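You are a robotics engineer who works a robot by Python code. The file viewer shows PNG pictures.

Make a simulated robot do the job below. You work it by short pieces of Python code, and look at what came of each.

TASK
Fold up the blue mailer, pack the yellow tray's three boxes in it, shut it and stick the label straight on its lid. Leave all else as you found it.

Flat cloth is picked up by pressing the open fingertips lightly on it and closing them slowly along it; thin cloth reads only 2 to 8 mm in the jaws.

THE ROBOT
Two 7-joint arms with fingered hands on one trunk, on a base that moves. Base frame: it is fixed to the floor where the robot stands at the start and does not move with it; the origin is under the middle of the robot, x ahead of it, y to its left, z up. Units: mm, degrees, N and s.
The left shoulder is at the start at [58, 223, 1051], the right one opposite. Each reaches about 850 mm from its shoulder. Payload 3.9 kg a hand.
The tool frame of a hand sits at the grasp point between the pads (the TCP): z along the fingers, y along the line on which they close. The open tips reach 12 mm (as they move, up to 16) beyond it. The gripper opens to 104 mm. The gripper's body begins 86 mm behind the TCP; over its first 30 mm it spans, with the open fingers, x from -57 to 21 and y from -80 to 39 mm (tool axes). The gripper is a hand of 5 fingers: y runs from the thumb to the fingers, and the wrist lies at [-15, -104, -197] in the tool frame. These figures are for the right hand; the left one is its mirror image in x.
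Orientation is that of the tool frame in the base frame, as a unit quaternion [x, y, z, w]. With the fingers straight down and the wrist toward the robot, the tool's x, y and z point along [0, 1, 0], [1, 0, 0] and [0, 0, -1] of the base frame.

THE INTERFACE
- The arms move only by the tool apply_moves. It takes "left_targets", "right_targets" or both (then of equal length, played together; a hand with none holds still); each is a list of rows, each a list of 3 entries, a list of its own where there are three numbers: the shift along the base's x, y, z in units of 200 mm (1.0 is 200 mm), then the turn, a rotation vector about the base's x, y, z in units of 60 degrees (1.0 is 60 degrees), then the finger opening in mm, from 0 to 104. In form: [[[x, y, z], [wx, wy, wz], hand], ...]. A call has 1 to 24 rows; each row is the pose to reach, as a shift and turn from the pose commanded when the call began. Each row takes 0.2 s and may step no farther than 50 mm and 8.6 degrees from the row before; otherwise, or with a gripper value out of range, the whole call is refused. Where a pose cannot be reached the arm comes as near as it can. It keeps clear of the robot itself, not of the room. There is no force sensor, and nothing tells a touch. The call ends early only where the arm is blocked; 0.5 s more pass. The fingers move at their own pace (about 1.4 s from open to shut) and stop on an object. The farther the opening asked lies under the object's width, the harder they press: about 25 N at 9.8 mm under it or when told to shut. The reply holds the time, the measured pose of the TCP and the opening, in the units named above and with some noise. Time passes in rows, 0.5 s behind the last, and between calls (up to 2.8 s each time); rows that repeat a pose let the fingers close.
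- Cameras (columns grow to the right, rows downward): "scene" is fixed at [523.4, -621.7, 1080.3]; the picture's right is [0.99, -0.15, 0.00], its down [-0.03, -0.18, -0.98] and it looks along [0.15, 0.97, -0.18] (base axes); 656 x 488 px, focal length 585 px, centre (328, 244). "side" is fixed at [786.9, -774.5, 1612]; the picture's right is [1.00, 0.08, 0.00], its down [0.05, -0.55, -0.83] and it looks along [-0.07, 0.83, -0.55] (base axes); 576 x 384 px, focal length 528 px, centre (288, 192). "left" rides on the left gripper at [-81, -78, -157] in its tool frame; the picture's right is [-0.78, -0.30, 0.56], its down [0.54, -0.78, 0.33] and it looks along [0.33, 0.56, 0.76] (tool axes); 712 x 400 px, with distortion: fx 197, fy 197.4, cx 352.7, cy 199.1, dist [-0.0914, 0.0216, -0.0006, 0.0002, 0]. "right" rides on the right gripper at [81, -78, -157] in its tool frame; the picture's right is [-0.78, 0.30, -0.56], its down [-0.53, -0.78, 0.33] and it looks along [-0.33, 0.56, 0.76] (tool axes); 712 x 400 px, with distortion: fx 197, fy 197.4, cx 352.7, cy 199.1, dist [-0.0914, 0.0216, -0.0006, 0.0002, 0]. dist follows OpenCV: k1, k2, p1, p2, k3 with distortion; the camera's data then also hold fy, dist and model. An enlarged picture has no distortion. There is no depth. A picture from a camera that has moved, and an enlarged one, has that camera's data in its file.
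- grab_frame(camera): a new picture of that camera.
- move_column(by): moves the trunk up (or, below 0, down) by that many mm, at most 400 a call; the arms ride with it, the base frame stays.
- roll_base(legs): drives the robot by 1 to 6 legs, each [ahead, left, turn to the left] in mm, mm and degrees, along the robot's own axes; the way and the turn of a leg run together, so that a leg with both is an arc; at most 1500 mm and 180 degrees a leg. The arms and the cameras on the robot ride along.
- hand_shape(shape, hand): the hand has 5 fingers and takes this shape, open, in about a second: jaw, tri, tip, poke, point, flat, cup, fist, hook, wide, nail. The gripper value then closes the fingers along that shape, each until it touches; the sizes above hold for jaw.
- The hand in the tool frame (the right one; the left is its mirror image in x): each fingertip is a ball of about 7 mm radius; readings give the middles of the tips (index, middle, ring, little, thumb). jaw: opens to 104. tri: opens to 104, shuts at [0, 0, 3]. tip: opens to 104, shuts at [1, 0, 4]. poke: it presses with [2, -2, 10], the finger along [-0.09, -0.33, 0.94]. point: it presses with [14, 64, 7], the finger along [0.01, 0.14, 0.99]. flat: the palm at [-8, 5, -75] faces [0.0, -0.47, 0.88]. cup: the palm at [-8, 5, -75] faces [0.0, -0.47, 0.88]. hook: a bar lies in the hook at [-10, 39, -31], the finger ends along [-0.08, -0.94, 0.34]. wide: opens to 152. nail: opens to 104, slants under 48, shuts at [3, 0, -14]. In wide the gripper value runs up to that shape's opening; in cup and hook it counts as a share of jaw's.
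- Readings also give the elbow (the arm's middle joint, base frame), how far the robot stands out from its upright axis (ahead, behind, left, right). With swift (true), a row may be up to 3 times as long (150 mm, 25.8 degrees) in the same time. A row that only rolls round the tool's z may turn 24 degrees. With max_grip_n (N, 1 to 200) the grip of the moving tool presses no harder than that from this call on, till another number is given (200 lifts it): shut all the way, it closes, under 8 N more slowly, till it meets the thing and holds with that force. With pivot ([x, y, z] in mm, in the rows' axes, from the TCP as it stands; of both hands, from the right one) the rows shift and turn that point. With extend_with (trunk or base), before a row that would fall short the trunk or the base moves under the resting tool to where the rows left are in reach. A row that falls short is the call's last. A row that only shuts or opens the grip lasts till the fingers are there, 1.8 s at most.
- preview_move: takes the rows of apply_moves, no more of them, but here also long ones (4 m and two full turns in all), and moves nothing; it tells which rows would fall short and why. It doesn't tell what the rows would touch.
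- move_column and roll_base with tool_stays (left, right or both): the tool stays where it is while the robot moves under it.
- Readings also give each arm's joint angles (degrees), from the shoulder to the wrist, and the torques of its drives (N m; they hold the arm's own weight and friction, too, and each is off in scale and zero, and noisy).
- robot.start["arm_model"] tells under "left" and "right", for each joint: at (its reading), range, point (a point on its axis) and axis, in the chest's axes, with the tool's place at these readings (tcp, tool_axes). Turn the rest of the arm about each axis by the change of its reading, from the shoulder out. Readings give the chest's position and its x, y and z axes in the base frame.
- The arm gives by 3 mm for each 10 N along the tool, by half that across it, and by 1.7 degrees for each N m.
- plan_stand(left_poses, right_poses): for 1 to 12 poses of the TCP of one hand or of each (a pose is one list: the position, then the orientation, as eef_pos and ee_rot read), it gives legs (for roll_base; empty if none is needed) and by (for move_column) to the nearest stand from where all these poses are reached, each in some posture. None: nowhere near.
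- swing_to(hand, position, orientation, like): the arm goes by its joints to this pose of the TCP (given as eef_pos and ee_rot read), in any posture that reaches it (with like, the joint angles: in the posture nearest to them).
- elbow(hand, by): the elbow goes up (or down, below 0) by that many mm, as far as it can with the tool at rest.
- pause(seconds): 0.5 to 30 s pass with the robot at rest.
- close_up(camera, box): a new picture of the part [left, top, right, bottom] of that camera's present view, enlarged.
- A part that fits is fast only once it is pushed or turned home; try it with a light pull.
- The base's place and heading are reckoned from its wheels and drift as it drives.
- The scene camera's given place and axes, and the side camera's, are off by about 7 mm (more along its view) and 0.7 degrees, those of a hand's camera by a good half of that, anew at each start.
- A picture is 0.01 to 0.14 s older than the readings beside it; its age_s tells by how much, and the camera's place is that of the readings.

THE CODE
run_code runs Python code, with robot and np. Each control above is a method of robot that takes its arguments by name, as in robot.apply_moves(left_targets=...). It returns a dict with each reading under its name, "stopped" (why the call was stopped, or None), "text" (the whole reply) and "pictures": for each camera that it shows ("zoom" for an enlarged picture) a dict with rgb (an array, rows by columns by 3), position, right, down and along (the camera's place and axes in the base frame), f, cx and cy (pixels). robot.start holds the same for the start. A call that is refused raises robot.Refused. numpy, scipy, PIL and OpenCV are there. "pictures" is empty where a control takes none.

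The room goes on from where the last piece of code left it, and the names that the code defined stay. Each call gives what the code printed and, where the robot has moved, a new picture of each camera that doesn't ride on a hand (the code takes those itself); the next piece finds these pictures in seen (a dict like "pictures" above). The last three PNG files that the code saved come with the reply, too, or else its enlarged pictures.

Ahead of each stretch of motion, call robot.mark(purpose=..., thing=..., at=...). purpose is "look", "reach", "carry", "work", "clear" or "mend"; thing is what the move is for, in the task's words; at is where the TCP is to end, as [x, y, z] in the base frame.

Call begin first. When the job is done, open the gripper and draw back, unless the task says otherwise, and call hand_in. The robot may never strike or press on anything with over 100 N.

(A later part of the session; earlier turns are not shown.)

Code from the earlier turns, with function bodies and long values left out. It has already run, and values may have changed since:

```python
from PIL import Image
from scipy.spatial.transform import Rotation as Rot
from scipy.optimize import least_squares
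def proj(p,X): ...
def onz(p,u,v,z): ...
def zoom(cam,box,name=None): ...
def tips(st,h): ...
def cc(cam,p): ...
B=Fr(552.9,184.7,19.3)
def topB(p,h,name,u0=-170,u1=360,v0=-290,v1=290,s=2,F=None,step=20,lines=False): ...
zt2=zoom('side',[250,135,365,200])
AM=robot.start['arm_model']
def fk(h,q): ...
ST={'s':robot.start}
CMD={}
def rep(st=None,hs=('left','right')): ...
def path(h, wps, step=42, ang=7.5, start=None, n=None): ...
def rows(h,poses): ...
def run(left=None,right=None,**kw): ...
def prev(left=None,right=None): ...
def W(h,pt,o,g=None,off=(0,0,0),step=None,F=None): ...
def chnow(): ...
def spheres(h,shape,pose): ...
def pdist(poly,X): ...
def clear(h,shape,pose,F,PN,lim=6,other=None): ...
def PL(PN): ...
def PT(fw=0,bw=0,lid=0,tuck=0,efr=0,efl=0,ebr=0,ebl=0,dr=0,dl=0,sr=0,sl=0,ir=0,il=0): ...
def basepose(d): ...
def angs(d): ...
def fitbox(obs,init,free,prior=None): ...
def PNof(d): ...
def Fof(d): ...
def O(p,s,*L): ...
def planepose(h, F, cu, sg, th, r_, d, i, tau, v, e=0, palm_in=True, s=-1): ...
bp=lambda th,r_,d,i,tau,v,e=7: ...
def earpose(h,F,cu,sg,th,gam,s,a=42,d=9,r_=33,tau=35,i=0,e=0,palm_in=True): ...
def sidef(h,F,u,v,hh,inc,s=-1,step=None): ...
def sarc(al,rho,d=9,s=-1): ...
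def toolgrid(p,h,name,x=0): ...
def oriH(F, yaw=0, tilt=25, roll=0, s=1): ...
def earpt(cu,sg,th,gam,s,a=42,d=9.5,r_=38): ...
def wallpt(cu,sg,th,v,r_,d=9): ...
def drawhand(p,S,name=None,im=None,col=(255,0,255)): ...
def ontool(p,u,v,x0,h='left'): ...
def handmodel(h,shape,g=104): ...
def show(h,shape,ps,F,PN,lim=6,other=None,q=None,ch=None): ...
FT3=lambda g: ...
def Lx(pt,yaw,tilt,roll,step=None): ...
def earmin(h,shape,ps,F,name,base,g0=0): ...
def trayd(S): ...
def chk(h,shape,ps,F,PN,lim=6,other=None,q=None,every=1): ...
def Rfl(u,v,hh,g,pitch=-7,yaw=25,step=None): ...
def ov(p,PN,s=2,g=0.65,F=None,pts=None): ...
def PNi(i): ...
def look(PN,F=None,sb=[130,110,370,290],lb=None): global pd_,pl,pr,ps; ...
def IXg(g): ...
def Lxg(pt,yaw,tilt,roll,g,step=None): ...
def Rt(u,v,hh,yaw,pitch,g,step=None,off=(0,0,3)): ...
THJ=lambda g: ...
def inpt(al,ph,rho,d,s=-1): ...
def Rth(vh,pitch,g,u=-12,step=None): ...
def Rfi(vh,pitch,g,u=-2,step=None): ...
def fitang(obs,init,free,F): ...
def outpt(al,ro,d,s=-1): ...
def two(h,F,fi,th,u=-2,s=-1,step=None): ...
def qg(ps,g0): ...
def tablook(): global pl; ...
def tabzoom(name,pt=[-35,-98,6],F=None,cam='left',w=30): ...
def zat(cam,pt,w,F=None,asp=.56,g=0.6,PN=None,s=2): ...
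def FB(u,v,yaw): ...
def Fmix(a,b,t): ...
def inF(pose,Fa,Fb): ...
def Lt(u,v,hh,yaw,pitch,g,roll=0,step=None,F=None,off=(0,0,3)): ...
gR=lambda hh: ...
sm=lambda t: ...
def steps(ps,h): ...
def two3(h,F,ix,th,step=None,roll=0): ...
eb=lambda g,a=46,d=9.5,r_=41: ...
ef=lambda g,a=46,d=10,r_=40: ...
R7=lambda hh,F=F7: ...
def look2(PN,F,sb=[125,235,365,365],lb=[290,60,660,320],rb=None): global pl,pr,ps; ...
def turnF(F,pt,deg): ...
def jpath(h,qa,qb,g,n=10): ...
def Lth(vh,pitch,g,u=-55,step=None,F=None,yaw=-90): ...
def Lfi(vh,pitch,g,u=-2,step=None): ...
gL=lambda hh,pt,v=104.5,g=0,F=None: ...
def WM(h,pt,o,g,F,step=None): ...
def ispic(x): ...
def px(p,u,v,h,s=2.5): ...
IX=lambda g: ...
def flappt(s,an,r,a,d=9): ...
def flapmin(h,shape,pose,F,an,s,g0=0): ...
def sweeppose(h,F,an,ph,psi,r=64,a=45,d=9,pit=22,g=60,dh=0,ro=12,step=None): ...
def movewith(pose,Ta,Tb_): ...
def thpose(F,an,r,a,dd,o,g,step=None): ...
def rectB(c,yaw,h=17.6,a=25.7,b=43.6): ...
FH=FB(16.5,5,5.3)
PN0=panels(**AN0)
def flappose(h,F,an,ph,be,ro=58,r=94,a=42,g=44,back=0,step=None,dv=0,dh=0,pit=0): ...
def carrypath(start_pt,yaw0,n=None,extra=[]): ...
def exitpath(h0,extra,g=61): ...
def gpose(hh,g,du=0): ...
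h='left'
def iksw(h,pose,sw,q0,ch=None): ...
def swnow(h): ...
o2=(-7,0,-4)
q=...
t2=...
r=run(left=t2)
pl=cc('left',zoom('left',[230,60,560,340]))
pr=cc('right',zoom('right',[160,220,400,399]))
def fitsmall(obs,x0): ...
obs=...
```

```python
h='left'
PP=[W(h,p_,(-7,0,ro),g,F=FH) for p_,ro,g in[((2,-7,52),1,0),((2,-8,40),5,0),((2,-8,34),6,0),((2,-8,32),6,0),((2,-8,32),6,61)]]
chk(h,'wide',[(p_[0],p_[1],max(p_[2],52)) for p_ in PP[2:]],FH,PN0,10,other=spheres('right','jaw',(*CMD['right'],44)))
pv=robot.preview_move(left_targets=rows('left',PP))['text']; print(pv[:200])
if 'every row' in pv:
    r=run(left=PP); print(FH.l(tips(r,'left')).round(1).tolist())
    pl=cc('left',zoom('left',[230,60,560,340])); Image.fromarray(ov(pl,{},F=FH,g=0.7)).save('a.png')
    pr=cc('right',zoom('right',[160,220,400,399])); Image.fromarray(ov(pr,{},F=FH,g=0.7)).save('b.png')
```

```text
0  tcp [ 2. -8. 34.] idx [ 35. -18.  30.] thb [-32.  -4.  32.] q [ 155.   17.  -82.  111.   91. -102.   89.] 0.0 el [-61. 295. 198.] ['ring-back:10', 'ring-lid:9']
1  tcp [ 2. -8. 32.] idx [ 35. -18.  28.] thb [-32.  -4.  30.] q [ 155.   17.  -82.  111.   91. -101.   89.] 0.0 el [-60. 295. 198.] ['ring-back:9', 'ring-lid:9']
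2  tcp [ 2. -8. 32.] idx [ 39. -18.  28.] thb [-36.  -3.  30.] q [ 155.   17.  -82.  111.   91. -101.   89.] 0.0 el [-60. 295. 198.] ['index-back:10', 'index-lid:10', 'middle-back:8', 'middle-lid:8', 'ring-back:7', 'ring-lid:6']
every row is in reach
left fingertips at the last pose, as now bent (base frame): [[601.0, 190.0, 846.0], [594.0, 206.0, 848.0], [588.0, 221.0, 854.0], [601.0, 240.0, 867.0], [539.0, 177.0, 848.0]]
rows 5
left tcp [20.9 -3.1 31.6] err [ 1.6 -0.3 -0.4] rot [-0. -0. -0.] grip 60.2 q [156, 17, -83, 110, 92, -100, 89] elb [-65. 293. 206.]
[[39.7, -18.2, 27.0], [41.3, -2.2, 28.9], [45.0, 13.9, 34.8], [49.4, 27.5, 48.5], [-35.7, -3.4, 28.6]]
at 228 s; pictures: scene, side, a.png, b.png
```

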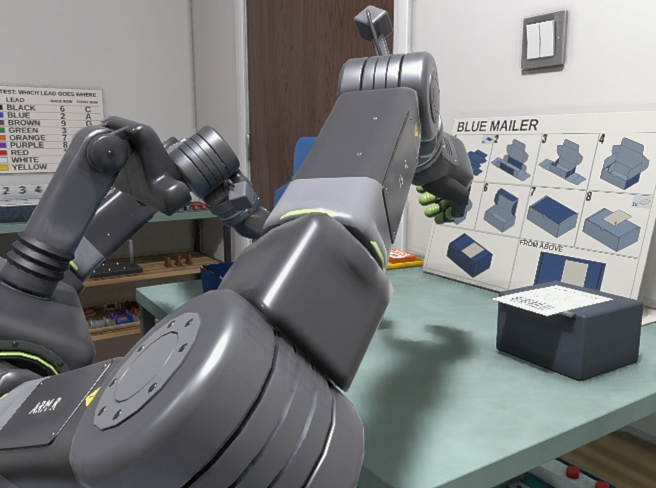

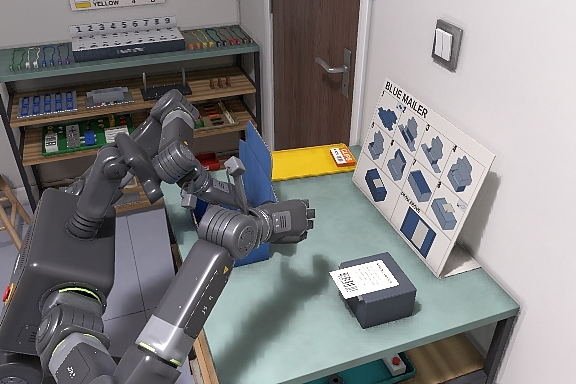

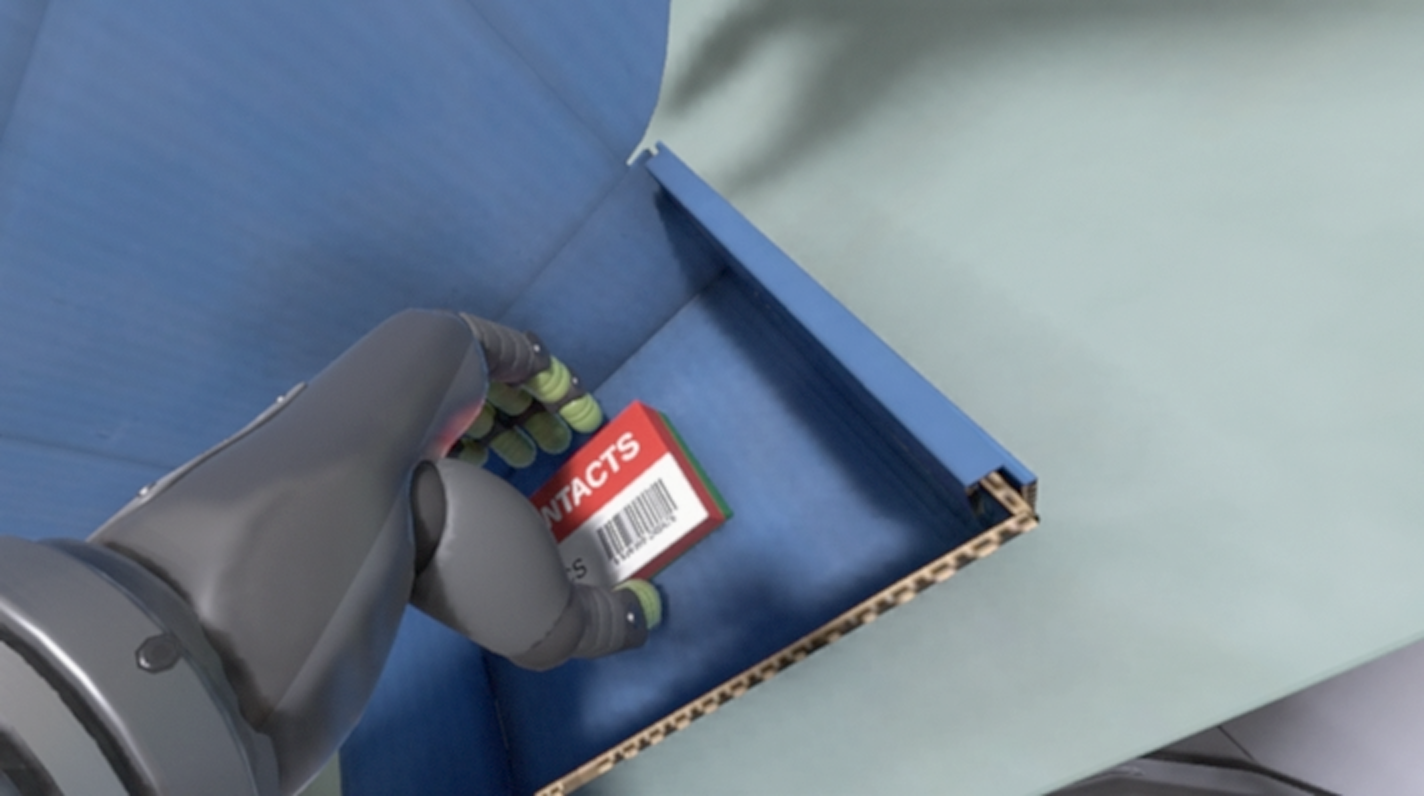

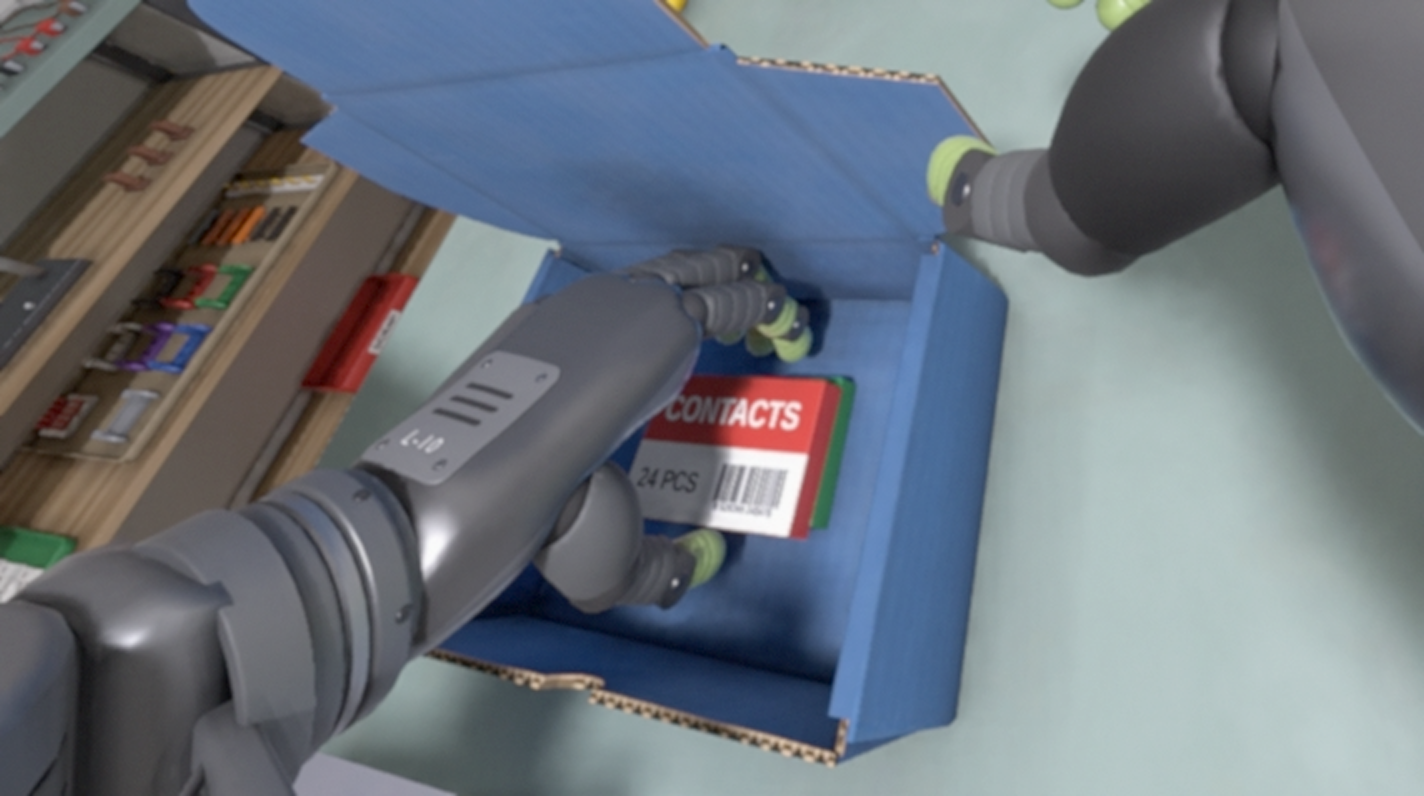

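```python
h='left'
FO=FB(403.7,280.5,-4)
def opose(fu,fh,g,pit=2,step=None): return W(h,(fu,3,fh),(0,pit,0),g,FT3(g),F=FO,step=step)
wp=[W(h,(1,-7,56),(-7,0,5),61,F=FH,step=24),W(h,(-3,-3,88),(-6,0,3),61,F=FH),W(h,(-9,40,106),(-5,0,1),61,F=FH),W(h,(-14,120,108),(-5,0,0),61,F=FH),W(h,(-10,195,106),(-5,0,0),61,F=FH),
    W(h,(75,270,96),(-2,0,0),70),W(h,(220,280,76),(-4,1,0),90),opose(22,54,104),opose(36,36,104,step=18),opose(36.5,22.5,104,step=10)]
PX=qg(path(h,wp,step=46),61); PX[-1]=(PX[-1][0],PX[-1][1],104.)
chk(h,'wide',PX[:8],FH,PN0,8); print(len(PX),steps(PX,h),[ (B.l(p_[0]).round(0).tolist(),p_[2]) for p_ in PX[-6:]])
pv=robot.preview_move(left_targets=rows('left',PX))['text']; print(pv[:300])
if 'every row' in pv:
    robot.mark(purpose='reach',thing='orange box in the yellow tray',at=PX[-1][0].round(0).tolist())
    r=run(left=PX); print(FO.l(tips(r,'left')).round(1).tolist())
    pl=cc('left',zoom('left',[260,130,460,330])); Image.fromarray(ov(pl,{},F=FH,g=0.9)).save('a.png')
    pT4=cc('side',zoom('side',[312,133,372,173])); Image.fromarray(ov(pT4,{},F=B,g=0.9,s=2.5)).save('b.png')
    ps=cc('scene',zoom('scene',[375,225,445,277])); Image.fromarray(ov(ps,{},F=B,g=0.9,s=2)).save('c.png')
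```

```text
0  tcp [ 1. -7. 52.] idx [ 38. -17.  48.] thb [-37.  -2.  50.] q [ 156.   18.  -80.  109.   92. -102.   87.] 0.0 el [-65. 297. 203.] []
1  tcp [-3. -2. 89.] idx [ 34. -12.  85.] thb [-42.   2.  87.] q [ 159.   19.  -77.  105.   95. -104.   86.] 0.0 el [-75. 302. 214.] []
2  tcp [ -9.  36. 106.] idx [ 29.  26. 102.] thb [-47.  39. 104.] q [ 160.   25.  -75.  108.   97. -106.   84.] 0.0 el [-88. 339. 211.] []
3  tcp [-12.  75. 107.] idx [ 25.  66. 104.] thb [-51.  79. 105.] q [ 159.   32.  -73.  113.   99. -107.   82.] 0.0 el [-100.  376.  199.] []
4  tcp [-14. 116. 108.] idx [ 23. 107. 104.] thb [-52. 120. 106.] q [ 159.   40.  -71.  116.  100. -108.   79.] 0.0 el [-116.  411.  183.] []
5  tcp [-12. 159. 107.] idx [ 25. 149. 104.] thb [-51. 162. 105.] q [ 157.   47.  -69.  118.  100. -109.   74.] 0.0 el [-134.  443.  163.] []
6  tcp [-10. 197. 106.] idx [ 28. 187. 102.] thb [-48. 200. 104.] q [ 156.   53.  -67.  119.  100. -110.   68.] 0.0 el [-152.  469.  143.] []
7  tcp [ 12. 228. 103.] idx [ 51. 218. 100.] thb [-28. 232. 101.] q [ 153.   58.  -66.  117.   97. -109.   60.] 0.0 el [-163.  485.  123.] []
20 (np.float64(48.282253807864016), np.float64(2.453151441701219)) [([295.0, 278.0, 68.0], 96.2), ([339.0, 277.0, 63.0], 100.1), ([366.0, 275.0, 56.0], 103.9), ([378.0, 274.0, 44.0], 103.9), ([380.0, 274.0, 33.0], 103.9), ([380.0, 274.0, 24.0], 104.0)]
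left hand would fall short: row 18, 19 (row 18: the arm is stretched; short by 10.0 mm and 0.0 degrees; another posture of the arm reaches the last pose; with extend_with the robot looks for a place from which the rows are in reach)
left fingertips at the last pose, as now bent (base frame): [[860.0
at 228 s; pictures: scene, side
```

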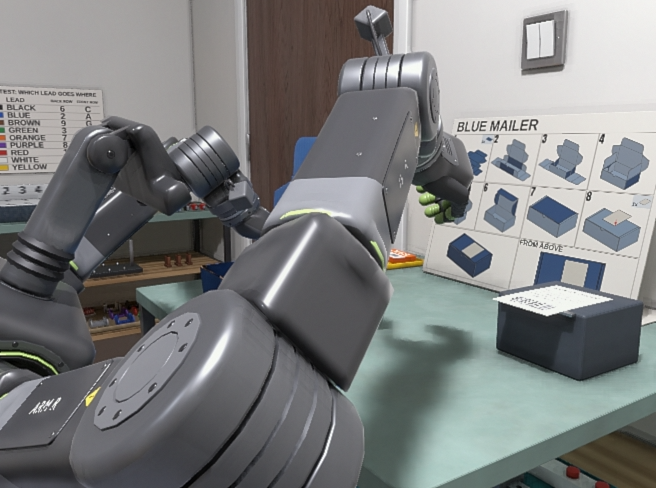

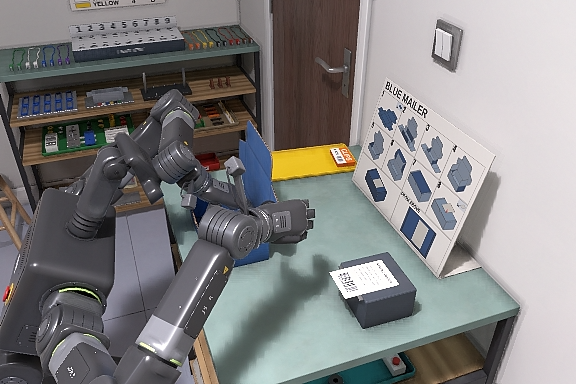

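```python
wp=wp[:6]+[W(h,(220,280,72),(-4,4,0),90),opose(18,50,104,9),opose(35,35,104,8,step=18),opose(36.5,22.5,104,4.5,step=10)]
PX=qg(path(h,wp,step=46),61); PX[-1]=(PX[-1][0],PX[-1][1],104.)
print(len(PX),steps(PX,h),[(FO.l(spheres(h,'wide',p_)['middle'][-1,:3]).round(0).tolist(),FO.l(spheres(h,'wide',p_)['thumb'][-1,:3]).round(0).tolist()) for p_ in PX[-6:]])
q=np.array(ST['s']['left_joint angles']); print([ (np.round(x[0][3]),round(x[1],1),x[3].round(0).tolist()) for x in [iksw(h,p_,90,q) for p_ in PX[-5:]]])
pv=robot.preview_move(left_targets=rows('left',PX))['text']; print(pv[:300])
if 'every row' in pv:
    robot.mark(purpose='reach',thing='orange box in the yellow tray',at=PX[-1][0].round(0).tolist())
    r=run(left=PX); print(FO.l(tips(r,'left')).round(1).tolist())
    pl=cc('left',zoom('left',[260,130,460,330])); Image.fromarray(ov(pl,{},F=FH,g=0.9)).save('a.png')
    pT4=cc('side',zoom('side',[312,133,372,173])); Image.fromarray(ov(pT4,{},F=B,g=0.9,s=2.5)).save('b.png')
    ps=cc('scene',zoom('scene',[375,225,445,277])); Image.fromarray(ov(ps,{},F=B,g=0.9,s=2)).save('c.png')
```

```text
19 (np.float64(48.20237298690839), np.float64(3.49406810126859)) [([-90.0, -0.0, 68.0], [-199.0, -11.0, 59.0]), ([-41.0, 2.0, 62.0], [-153.0, -9.0, 50.0]), ([0.0, 3.0, 55.0], [-115.0, -8.0, 40.0]), ([23.0, 3.0, 47.0], [-93.0, -8.0, 30.0]), ([33.0, 3.0, 36.0], [-82.0, -8.0, 21.0]), ([36.0, 3.0, 23.0], [-83.0, -8.0, 15.0])]
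[(np.float64(63.0), np.float64(0.0), [-81.0, 408.0, 133.0]), (np.float64(51.0), np.float64(0.0), [-58.0, 379.0, 127.0]), (np.float64(44.0), np.float64(0.0), [-44.0, 358.0, 121.0]), (np.float64(38.0), np.float64(0.0), [-35.0, 343.0, 117.0]), (np.float64(29.0), np.float64(0.0), [-25.0, 318.0, 116.0])]
every row is in reach
left fingertips at the last pose, as now bent (base frame): [[860.0, 572.0, 839.0], [855.0, 588.0, 839.0], [851.0, 605.0, 844.0], [849.0, 620.0, 856.0], [785.0, 558.0, 835.0]]
rows 19
left tcp [379.2 272.6  20.7] err [-1.1 -1.5 -1.1] rot [0.2 0.  0. ] grip 101.9 q [135, 22, -77, 32, 77, -70, 6] elb [-25. 325. 101.]
[[33.9, -15.6, 21.8], [35.2, 1.3, 20.7], [34.9, 18.6, 26.4], [32.1, 33.7, 43.9], [-82.3, -9.7, 14.3]]
at 233 s; pictures: scene, side, a.png, b.png, c.png
```

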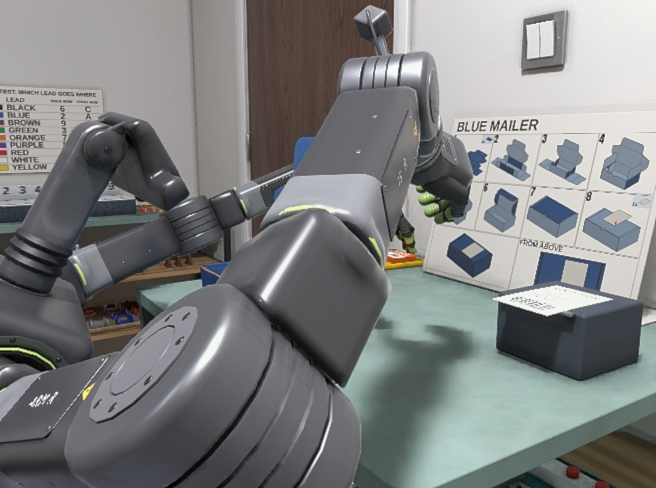

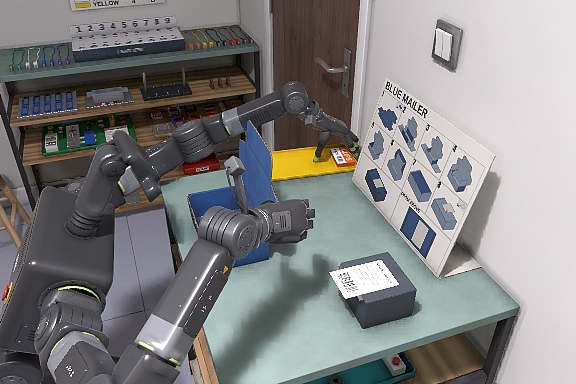

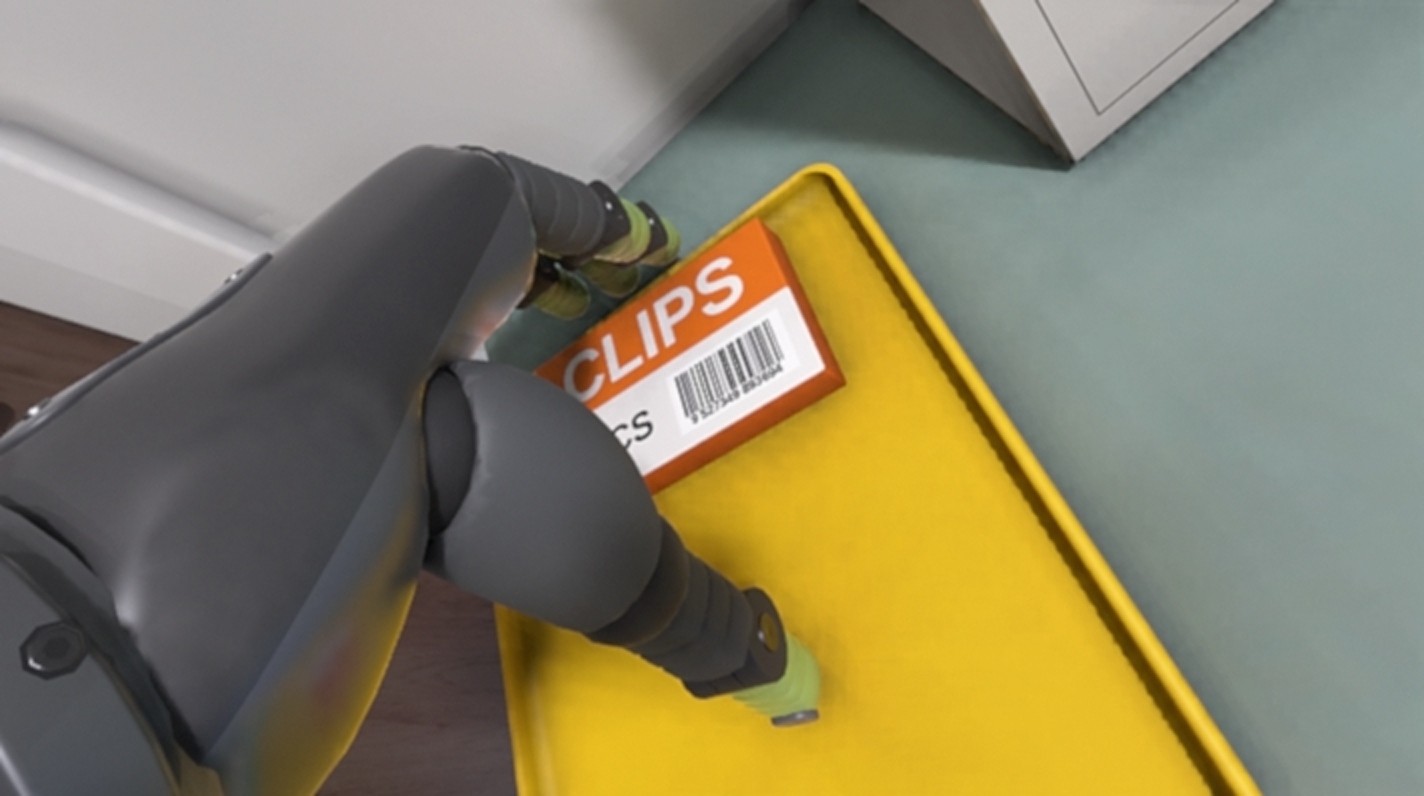

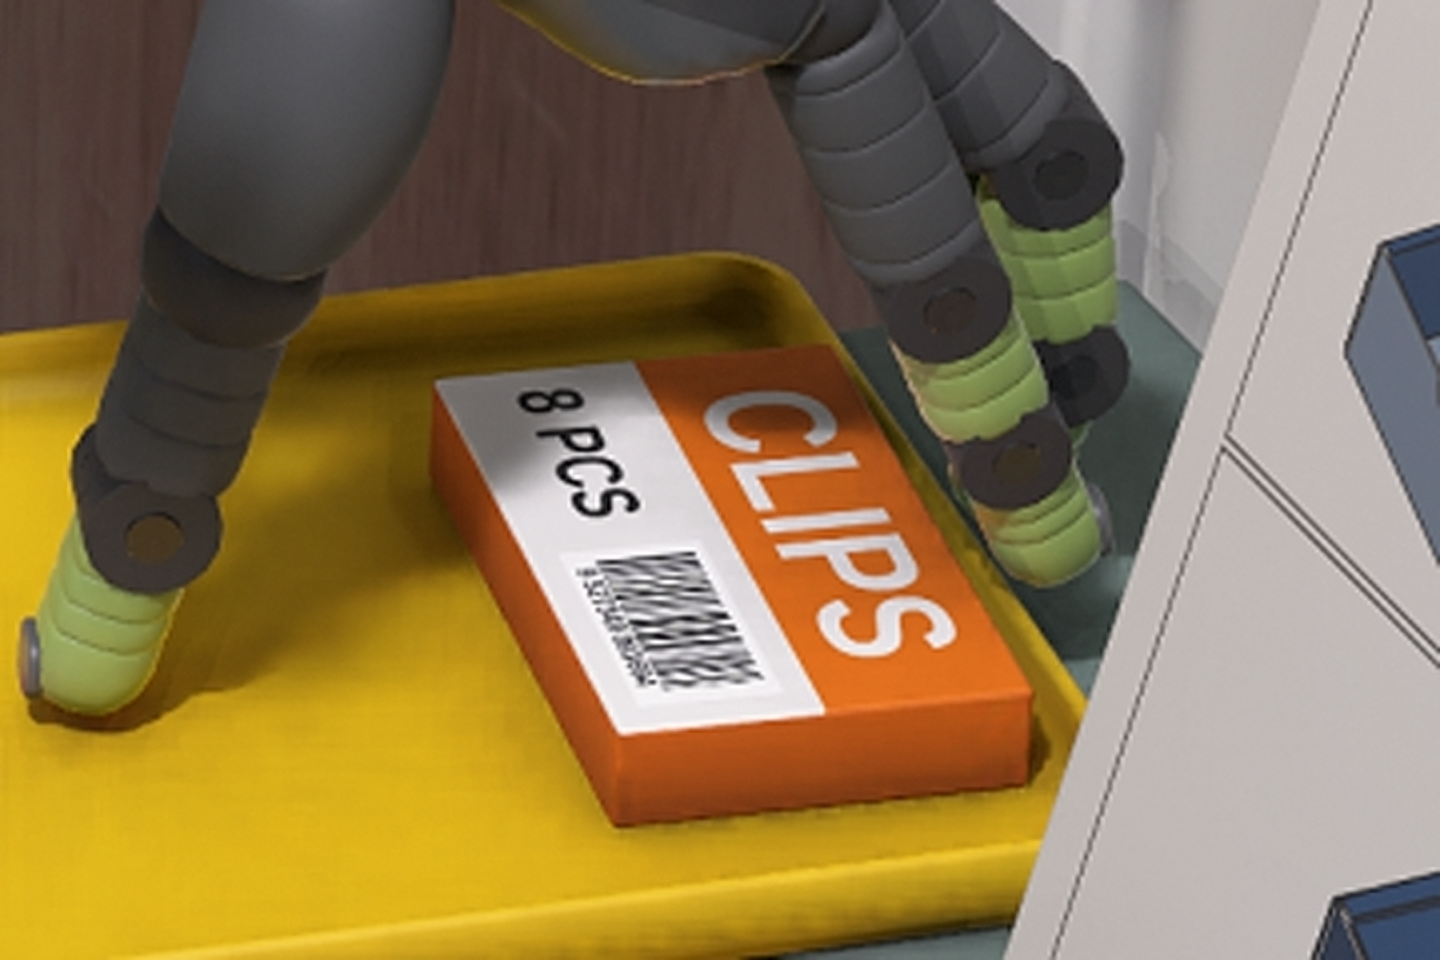

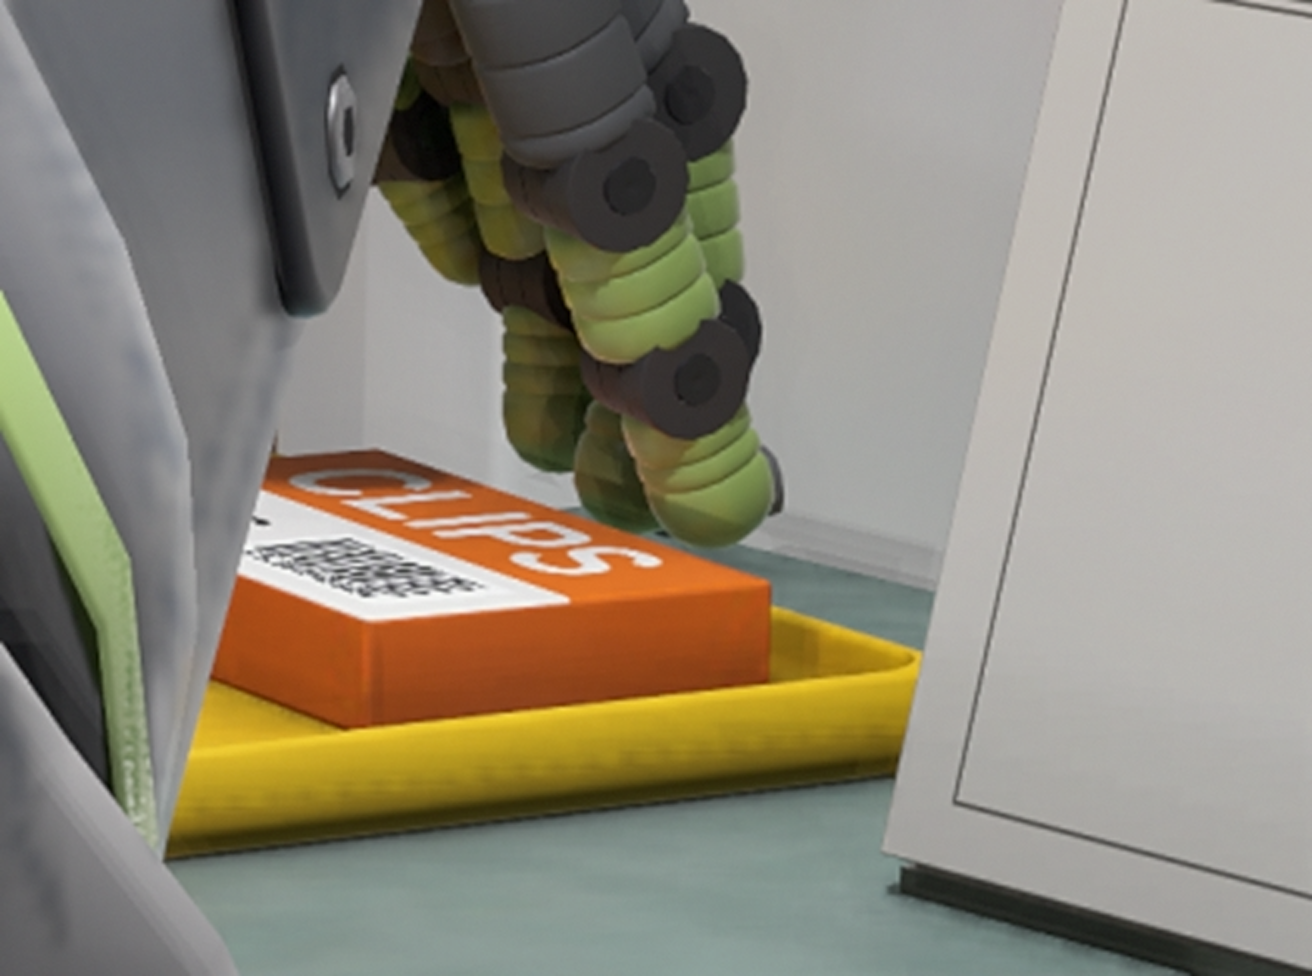

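```python
PL_=[opose(28,22.5,96,3),opose(19,22.3,88,1.5),opose(12,22,80,0),opose(13,21.5,80,0),opose(15.5,16,80,0),opose(16,11,80,0)]
PL_+=[(PL_[-1][0],PL_[-1][1],0.)]
print(steps(PL_,h),[B.l(p_[0]).round(0).tolist() for p_ in PL_])
r=run(left=PL_,max_grip_n=8); print(FO.l(tips(r,'left')).round(1).tolist())
pl=cc('left',zoom('left',[260,130,460,330])); Image.fromarray(ov(pl,{},F=FH,g=0.9)).save('a.png')
pT4=cc('side',zoom('side',[262,128,372,201])); Image.fromarray(ov(pT4,{},F=B,g=0.9,s=2.5)).save('b.png')
```

```text
(np.float64(6.041522986797287), np.float64(1.5000000000000002)) [[376.0, 274.0, 24.0], [371.0, 275.0, 25.0], [368.0, 275.0, 26.0], [369.0, 275.0, 26.0], [371.0, 275.0, 20.0], [372.0, 275.0, 15.0], [372.0, 275.0, 15.0]]
rows 7
left tcp [372.6 272.   15.3] err [ 0.7 -2.7  0.3] rot [-0.2  0.  -0.2] grip 56.2 q [136, 17, -76, 21, 78, -74, 0] elb [-17. 298. 109.]
[[2.6, -16.4, 11.1], [4.2, 0.3, 11.2], [2.0, 17.5, 15.3], [4.3, 31.8, 26.9], [-66.3, -10.7, 11.8]]
at 236 s; pictures: scene, side, a.png, b.png
```

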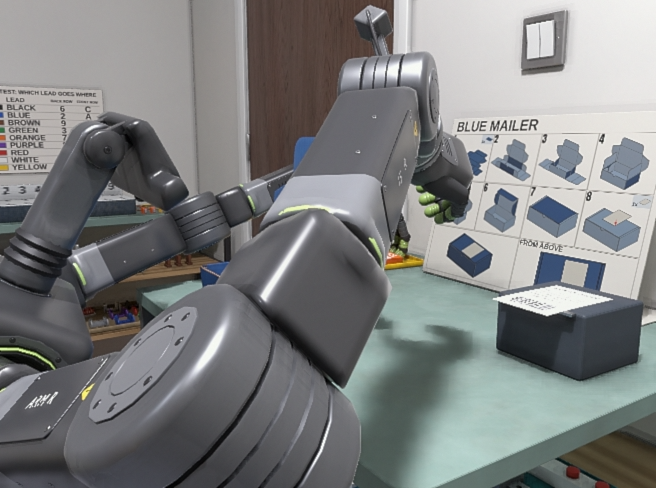

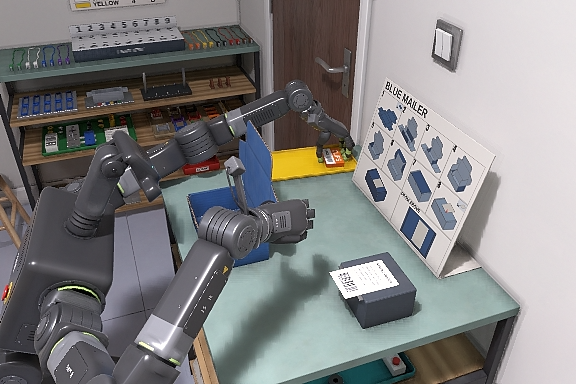

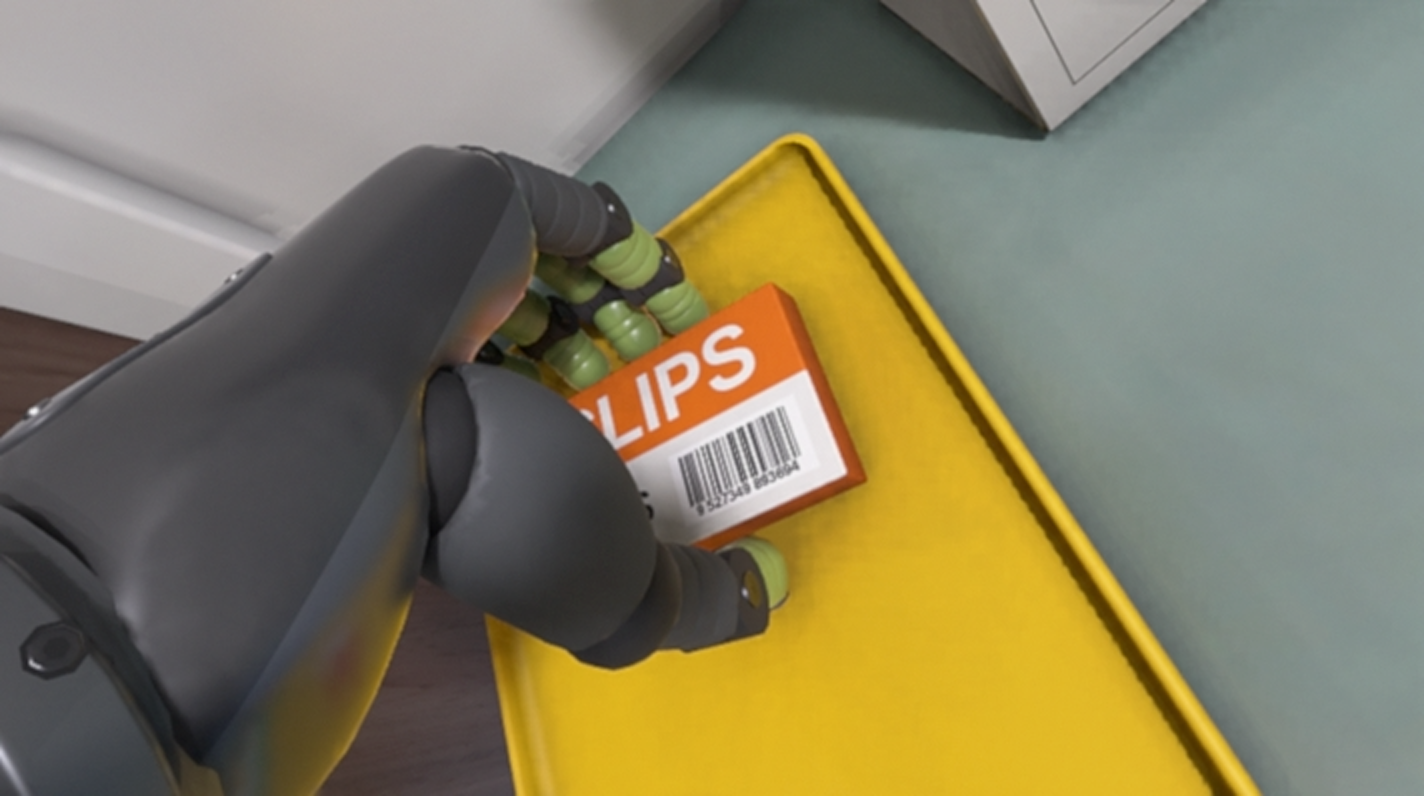

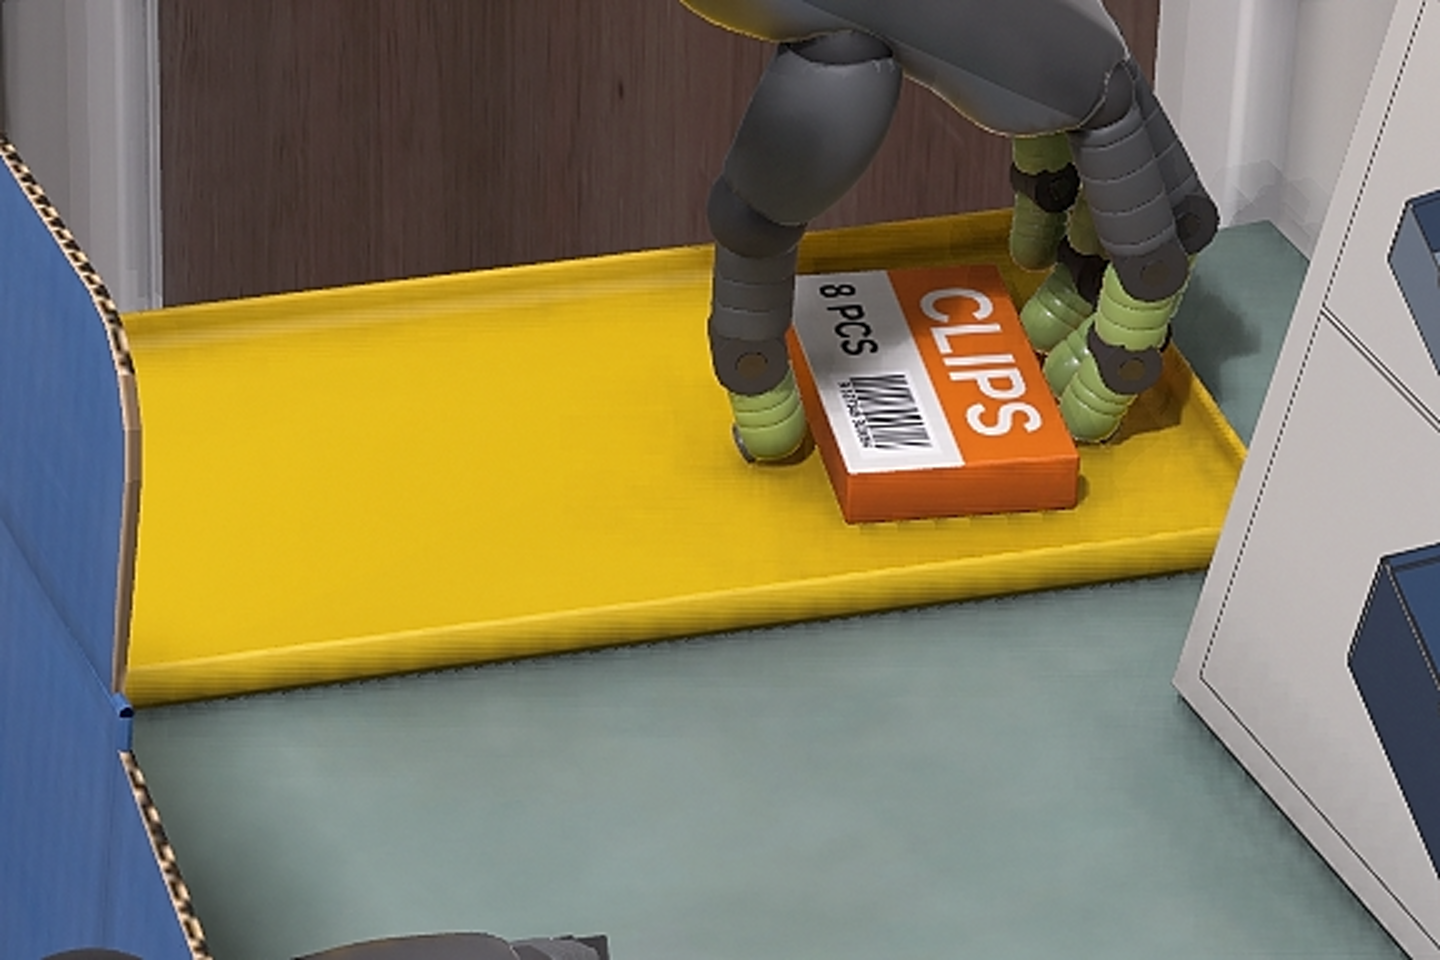

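```python
p0_=zt2 if 'side' else None
print(p0_['position'],pT4['position'])
pTw=cc('side',zoom('side',[240,125,380,218]))
a=topB(p0_,10.5,None,u0=130,u1=470,v0=150,v1=390,s=3); b=topB(pTw,10.5,None,u0=130,u1=470,v0=150,v1=390,s=3)
Image.fromarray(np.hstack([a,b])).save('a.png')
print(robot.grab_frame(camera='left')['text'][:200])
```

```text
[ 786.9 -774.5 1612. ] [ 785.9 -776.3 1617.4]
taken
at 236 s; pictures: a.png
```

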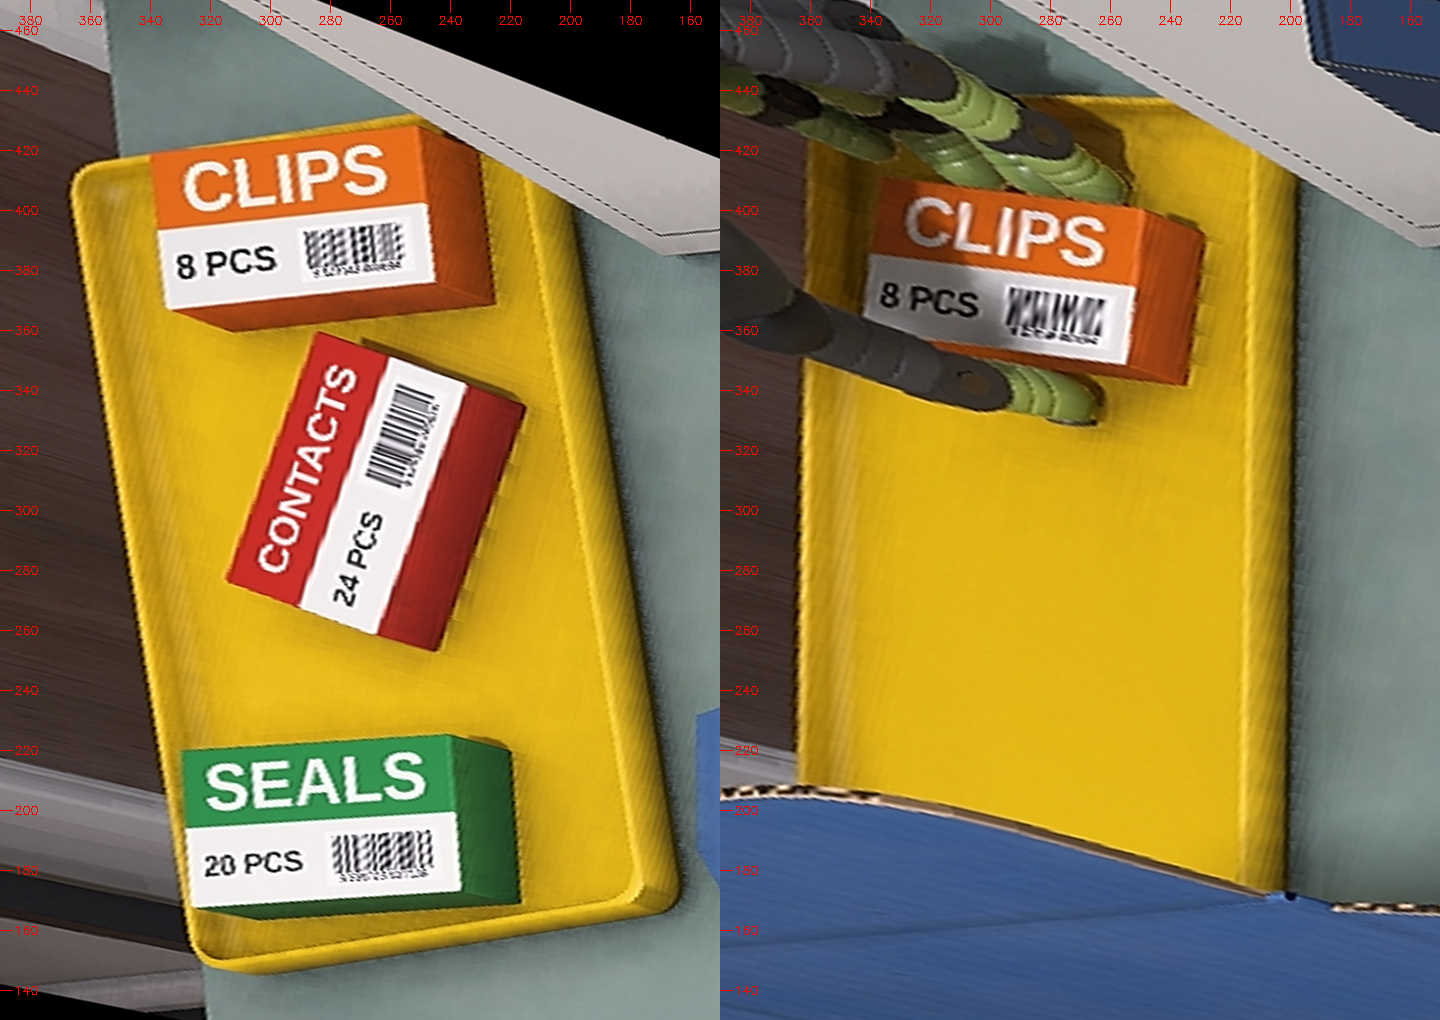

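```python
p0c=cc('side',zt2)
a=topB(p0c,10.5,None,u0=130,u1=470,v0=150,v1=390,s=3)
Image.fromarray(np.hstack([a,b])).save('a.png')
```

```text
at 236 s; pictures: a.png
```

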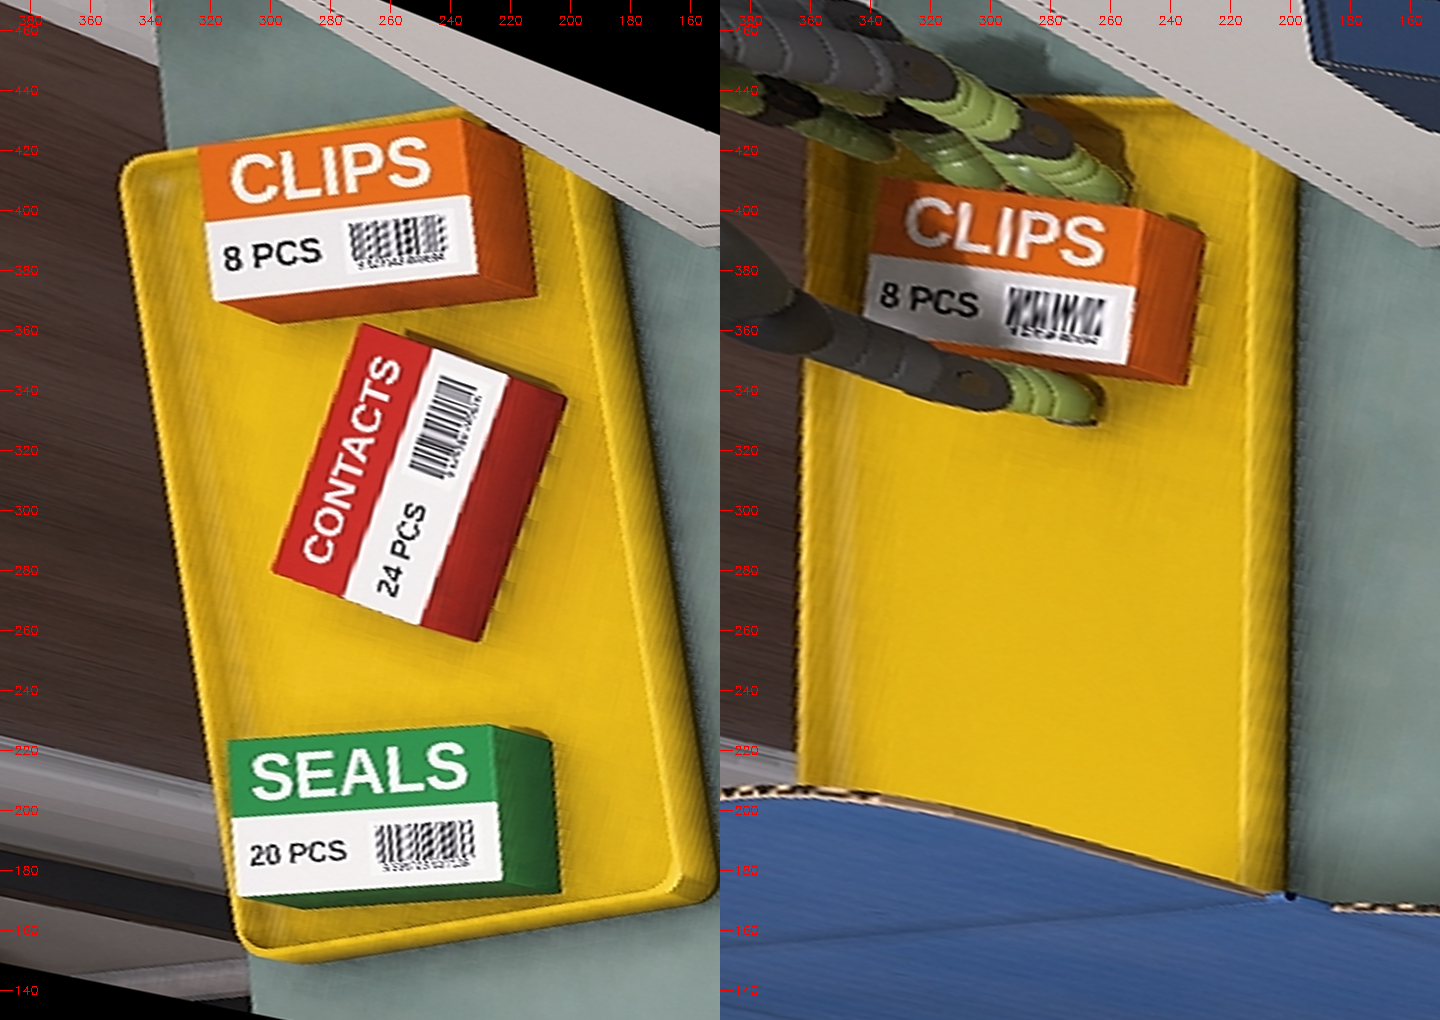

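```python
h='left'
wp=[W(h,(368,274,18.5),(-4,0,0),0,step=5),W(h,(290,266,18.5),(-1,0,0),0),W(h,(236,255,18.5),(1,0,0),0,step=30),W(h,(234,232,18.5),(6,0,0),0,step=14),W(h,(237,209.5,18.5),(11,0,0),0,step=12)]
PT_=path(h,wp,step=42); print(len(PT_),[B.l(p_[0]).round(0).tolist() for p_ in PT_])
q=np.array(ST['s']['left_joint angles'])
for p_ in PT_[-3:]:
    q,e,a,E_=iksw(h,p_,swnow(h),q); p,Rc=chnow(); Wr=B.l(p+Rc@fk(h,q)[2][5]); pts_=FH.l(B.w(np.linspace(E_,Wr,20)))
    print(q.round(0),E_.round(0),Wr.round(0),'forearm axis to flap',pdist(PN0['dustl'],pts_).min().round(0),clear(h,'wide',(p_[0],p_[1],52),FH,PN0,30))
pv=robot.preview_move(left_targets=rows('left',PT_))['text']; print(pv[:100])
robot.mark(purpose='mend',thing='yellow tray (nudge it back to its place)',at=PT_[-1][0].round(0).tolist())
r=run(left=PT_)
pTw=cc('side',zoom('side',[240,125,380,218])); b=topB(pTw,10.5,None,u0=130,u1=470,v0=150,v1=390,s=3)
Image.fromarray(np.hstack([topB(p0c,10.5,None,u0=130,u1=470,v0=150,v1=390,s=3),b])).save('a.png')
pl=cc('left',zoom('left',[260,100,500,360])); Image.fromarray(ov(pl,{},F=FH,g=0.9)).save('b.png')
```

```text
9 [[369.0, 274.0, 18.0], [343.0, 272.0, 18.0], [296.0, 267.0, 18.0], [261.0, 262.0, 18.0], [237.0, 256.0, 18.0], [235.0, 245.0, 18.0], [234.0, 231.0, 18.0], [235.0, 220.0, 18.0], [237.0, 210.0, 18.0]]
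[131.  41. -70.  85.  68. -93.  46.] [-66. 418.  73.] [129. 235. 216.] forearm axis to flap 94.0 ['index-table:7', 'middle-table:7', 'ring-table:10', 'little-table:26', 'thumb-table:9']
[130.  39. -69.  85.  66. -95.  49.] [-59. 409.  73.] [129. 219. 216.] forearm axis to flap 82.0 ['index-table:7', 'middle-table:7', 'ring-table:10', 'little-table:26', 'thumb-table:9']
[130.  37. -69.  84.  64. -97.  52.] [-52. 399.  73.] [132. 204. 216.] forearm axis to flap 72.0 ['index-table:7', 'middle-table:7', 'ring-table:10', 'little-table:26', 'thumb-table:9', 'wrist-dustl:26']
every row is in reach
left fingertips at the last pose, as now bent (base frame): [[740.0, 471.0, 83
rows 9
left tcp [236.2 208.8  15.9] err [-0.8 -0.7 -2.6] rot [-0.  -0.2 -0.2] grip 44.3 q [141, 38, -85, 85, 73, -89, 55] elb [-70. 405. 109.]
at 239 s; pictures: scene, side, a.png, b.png
```

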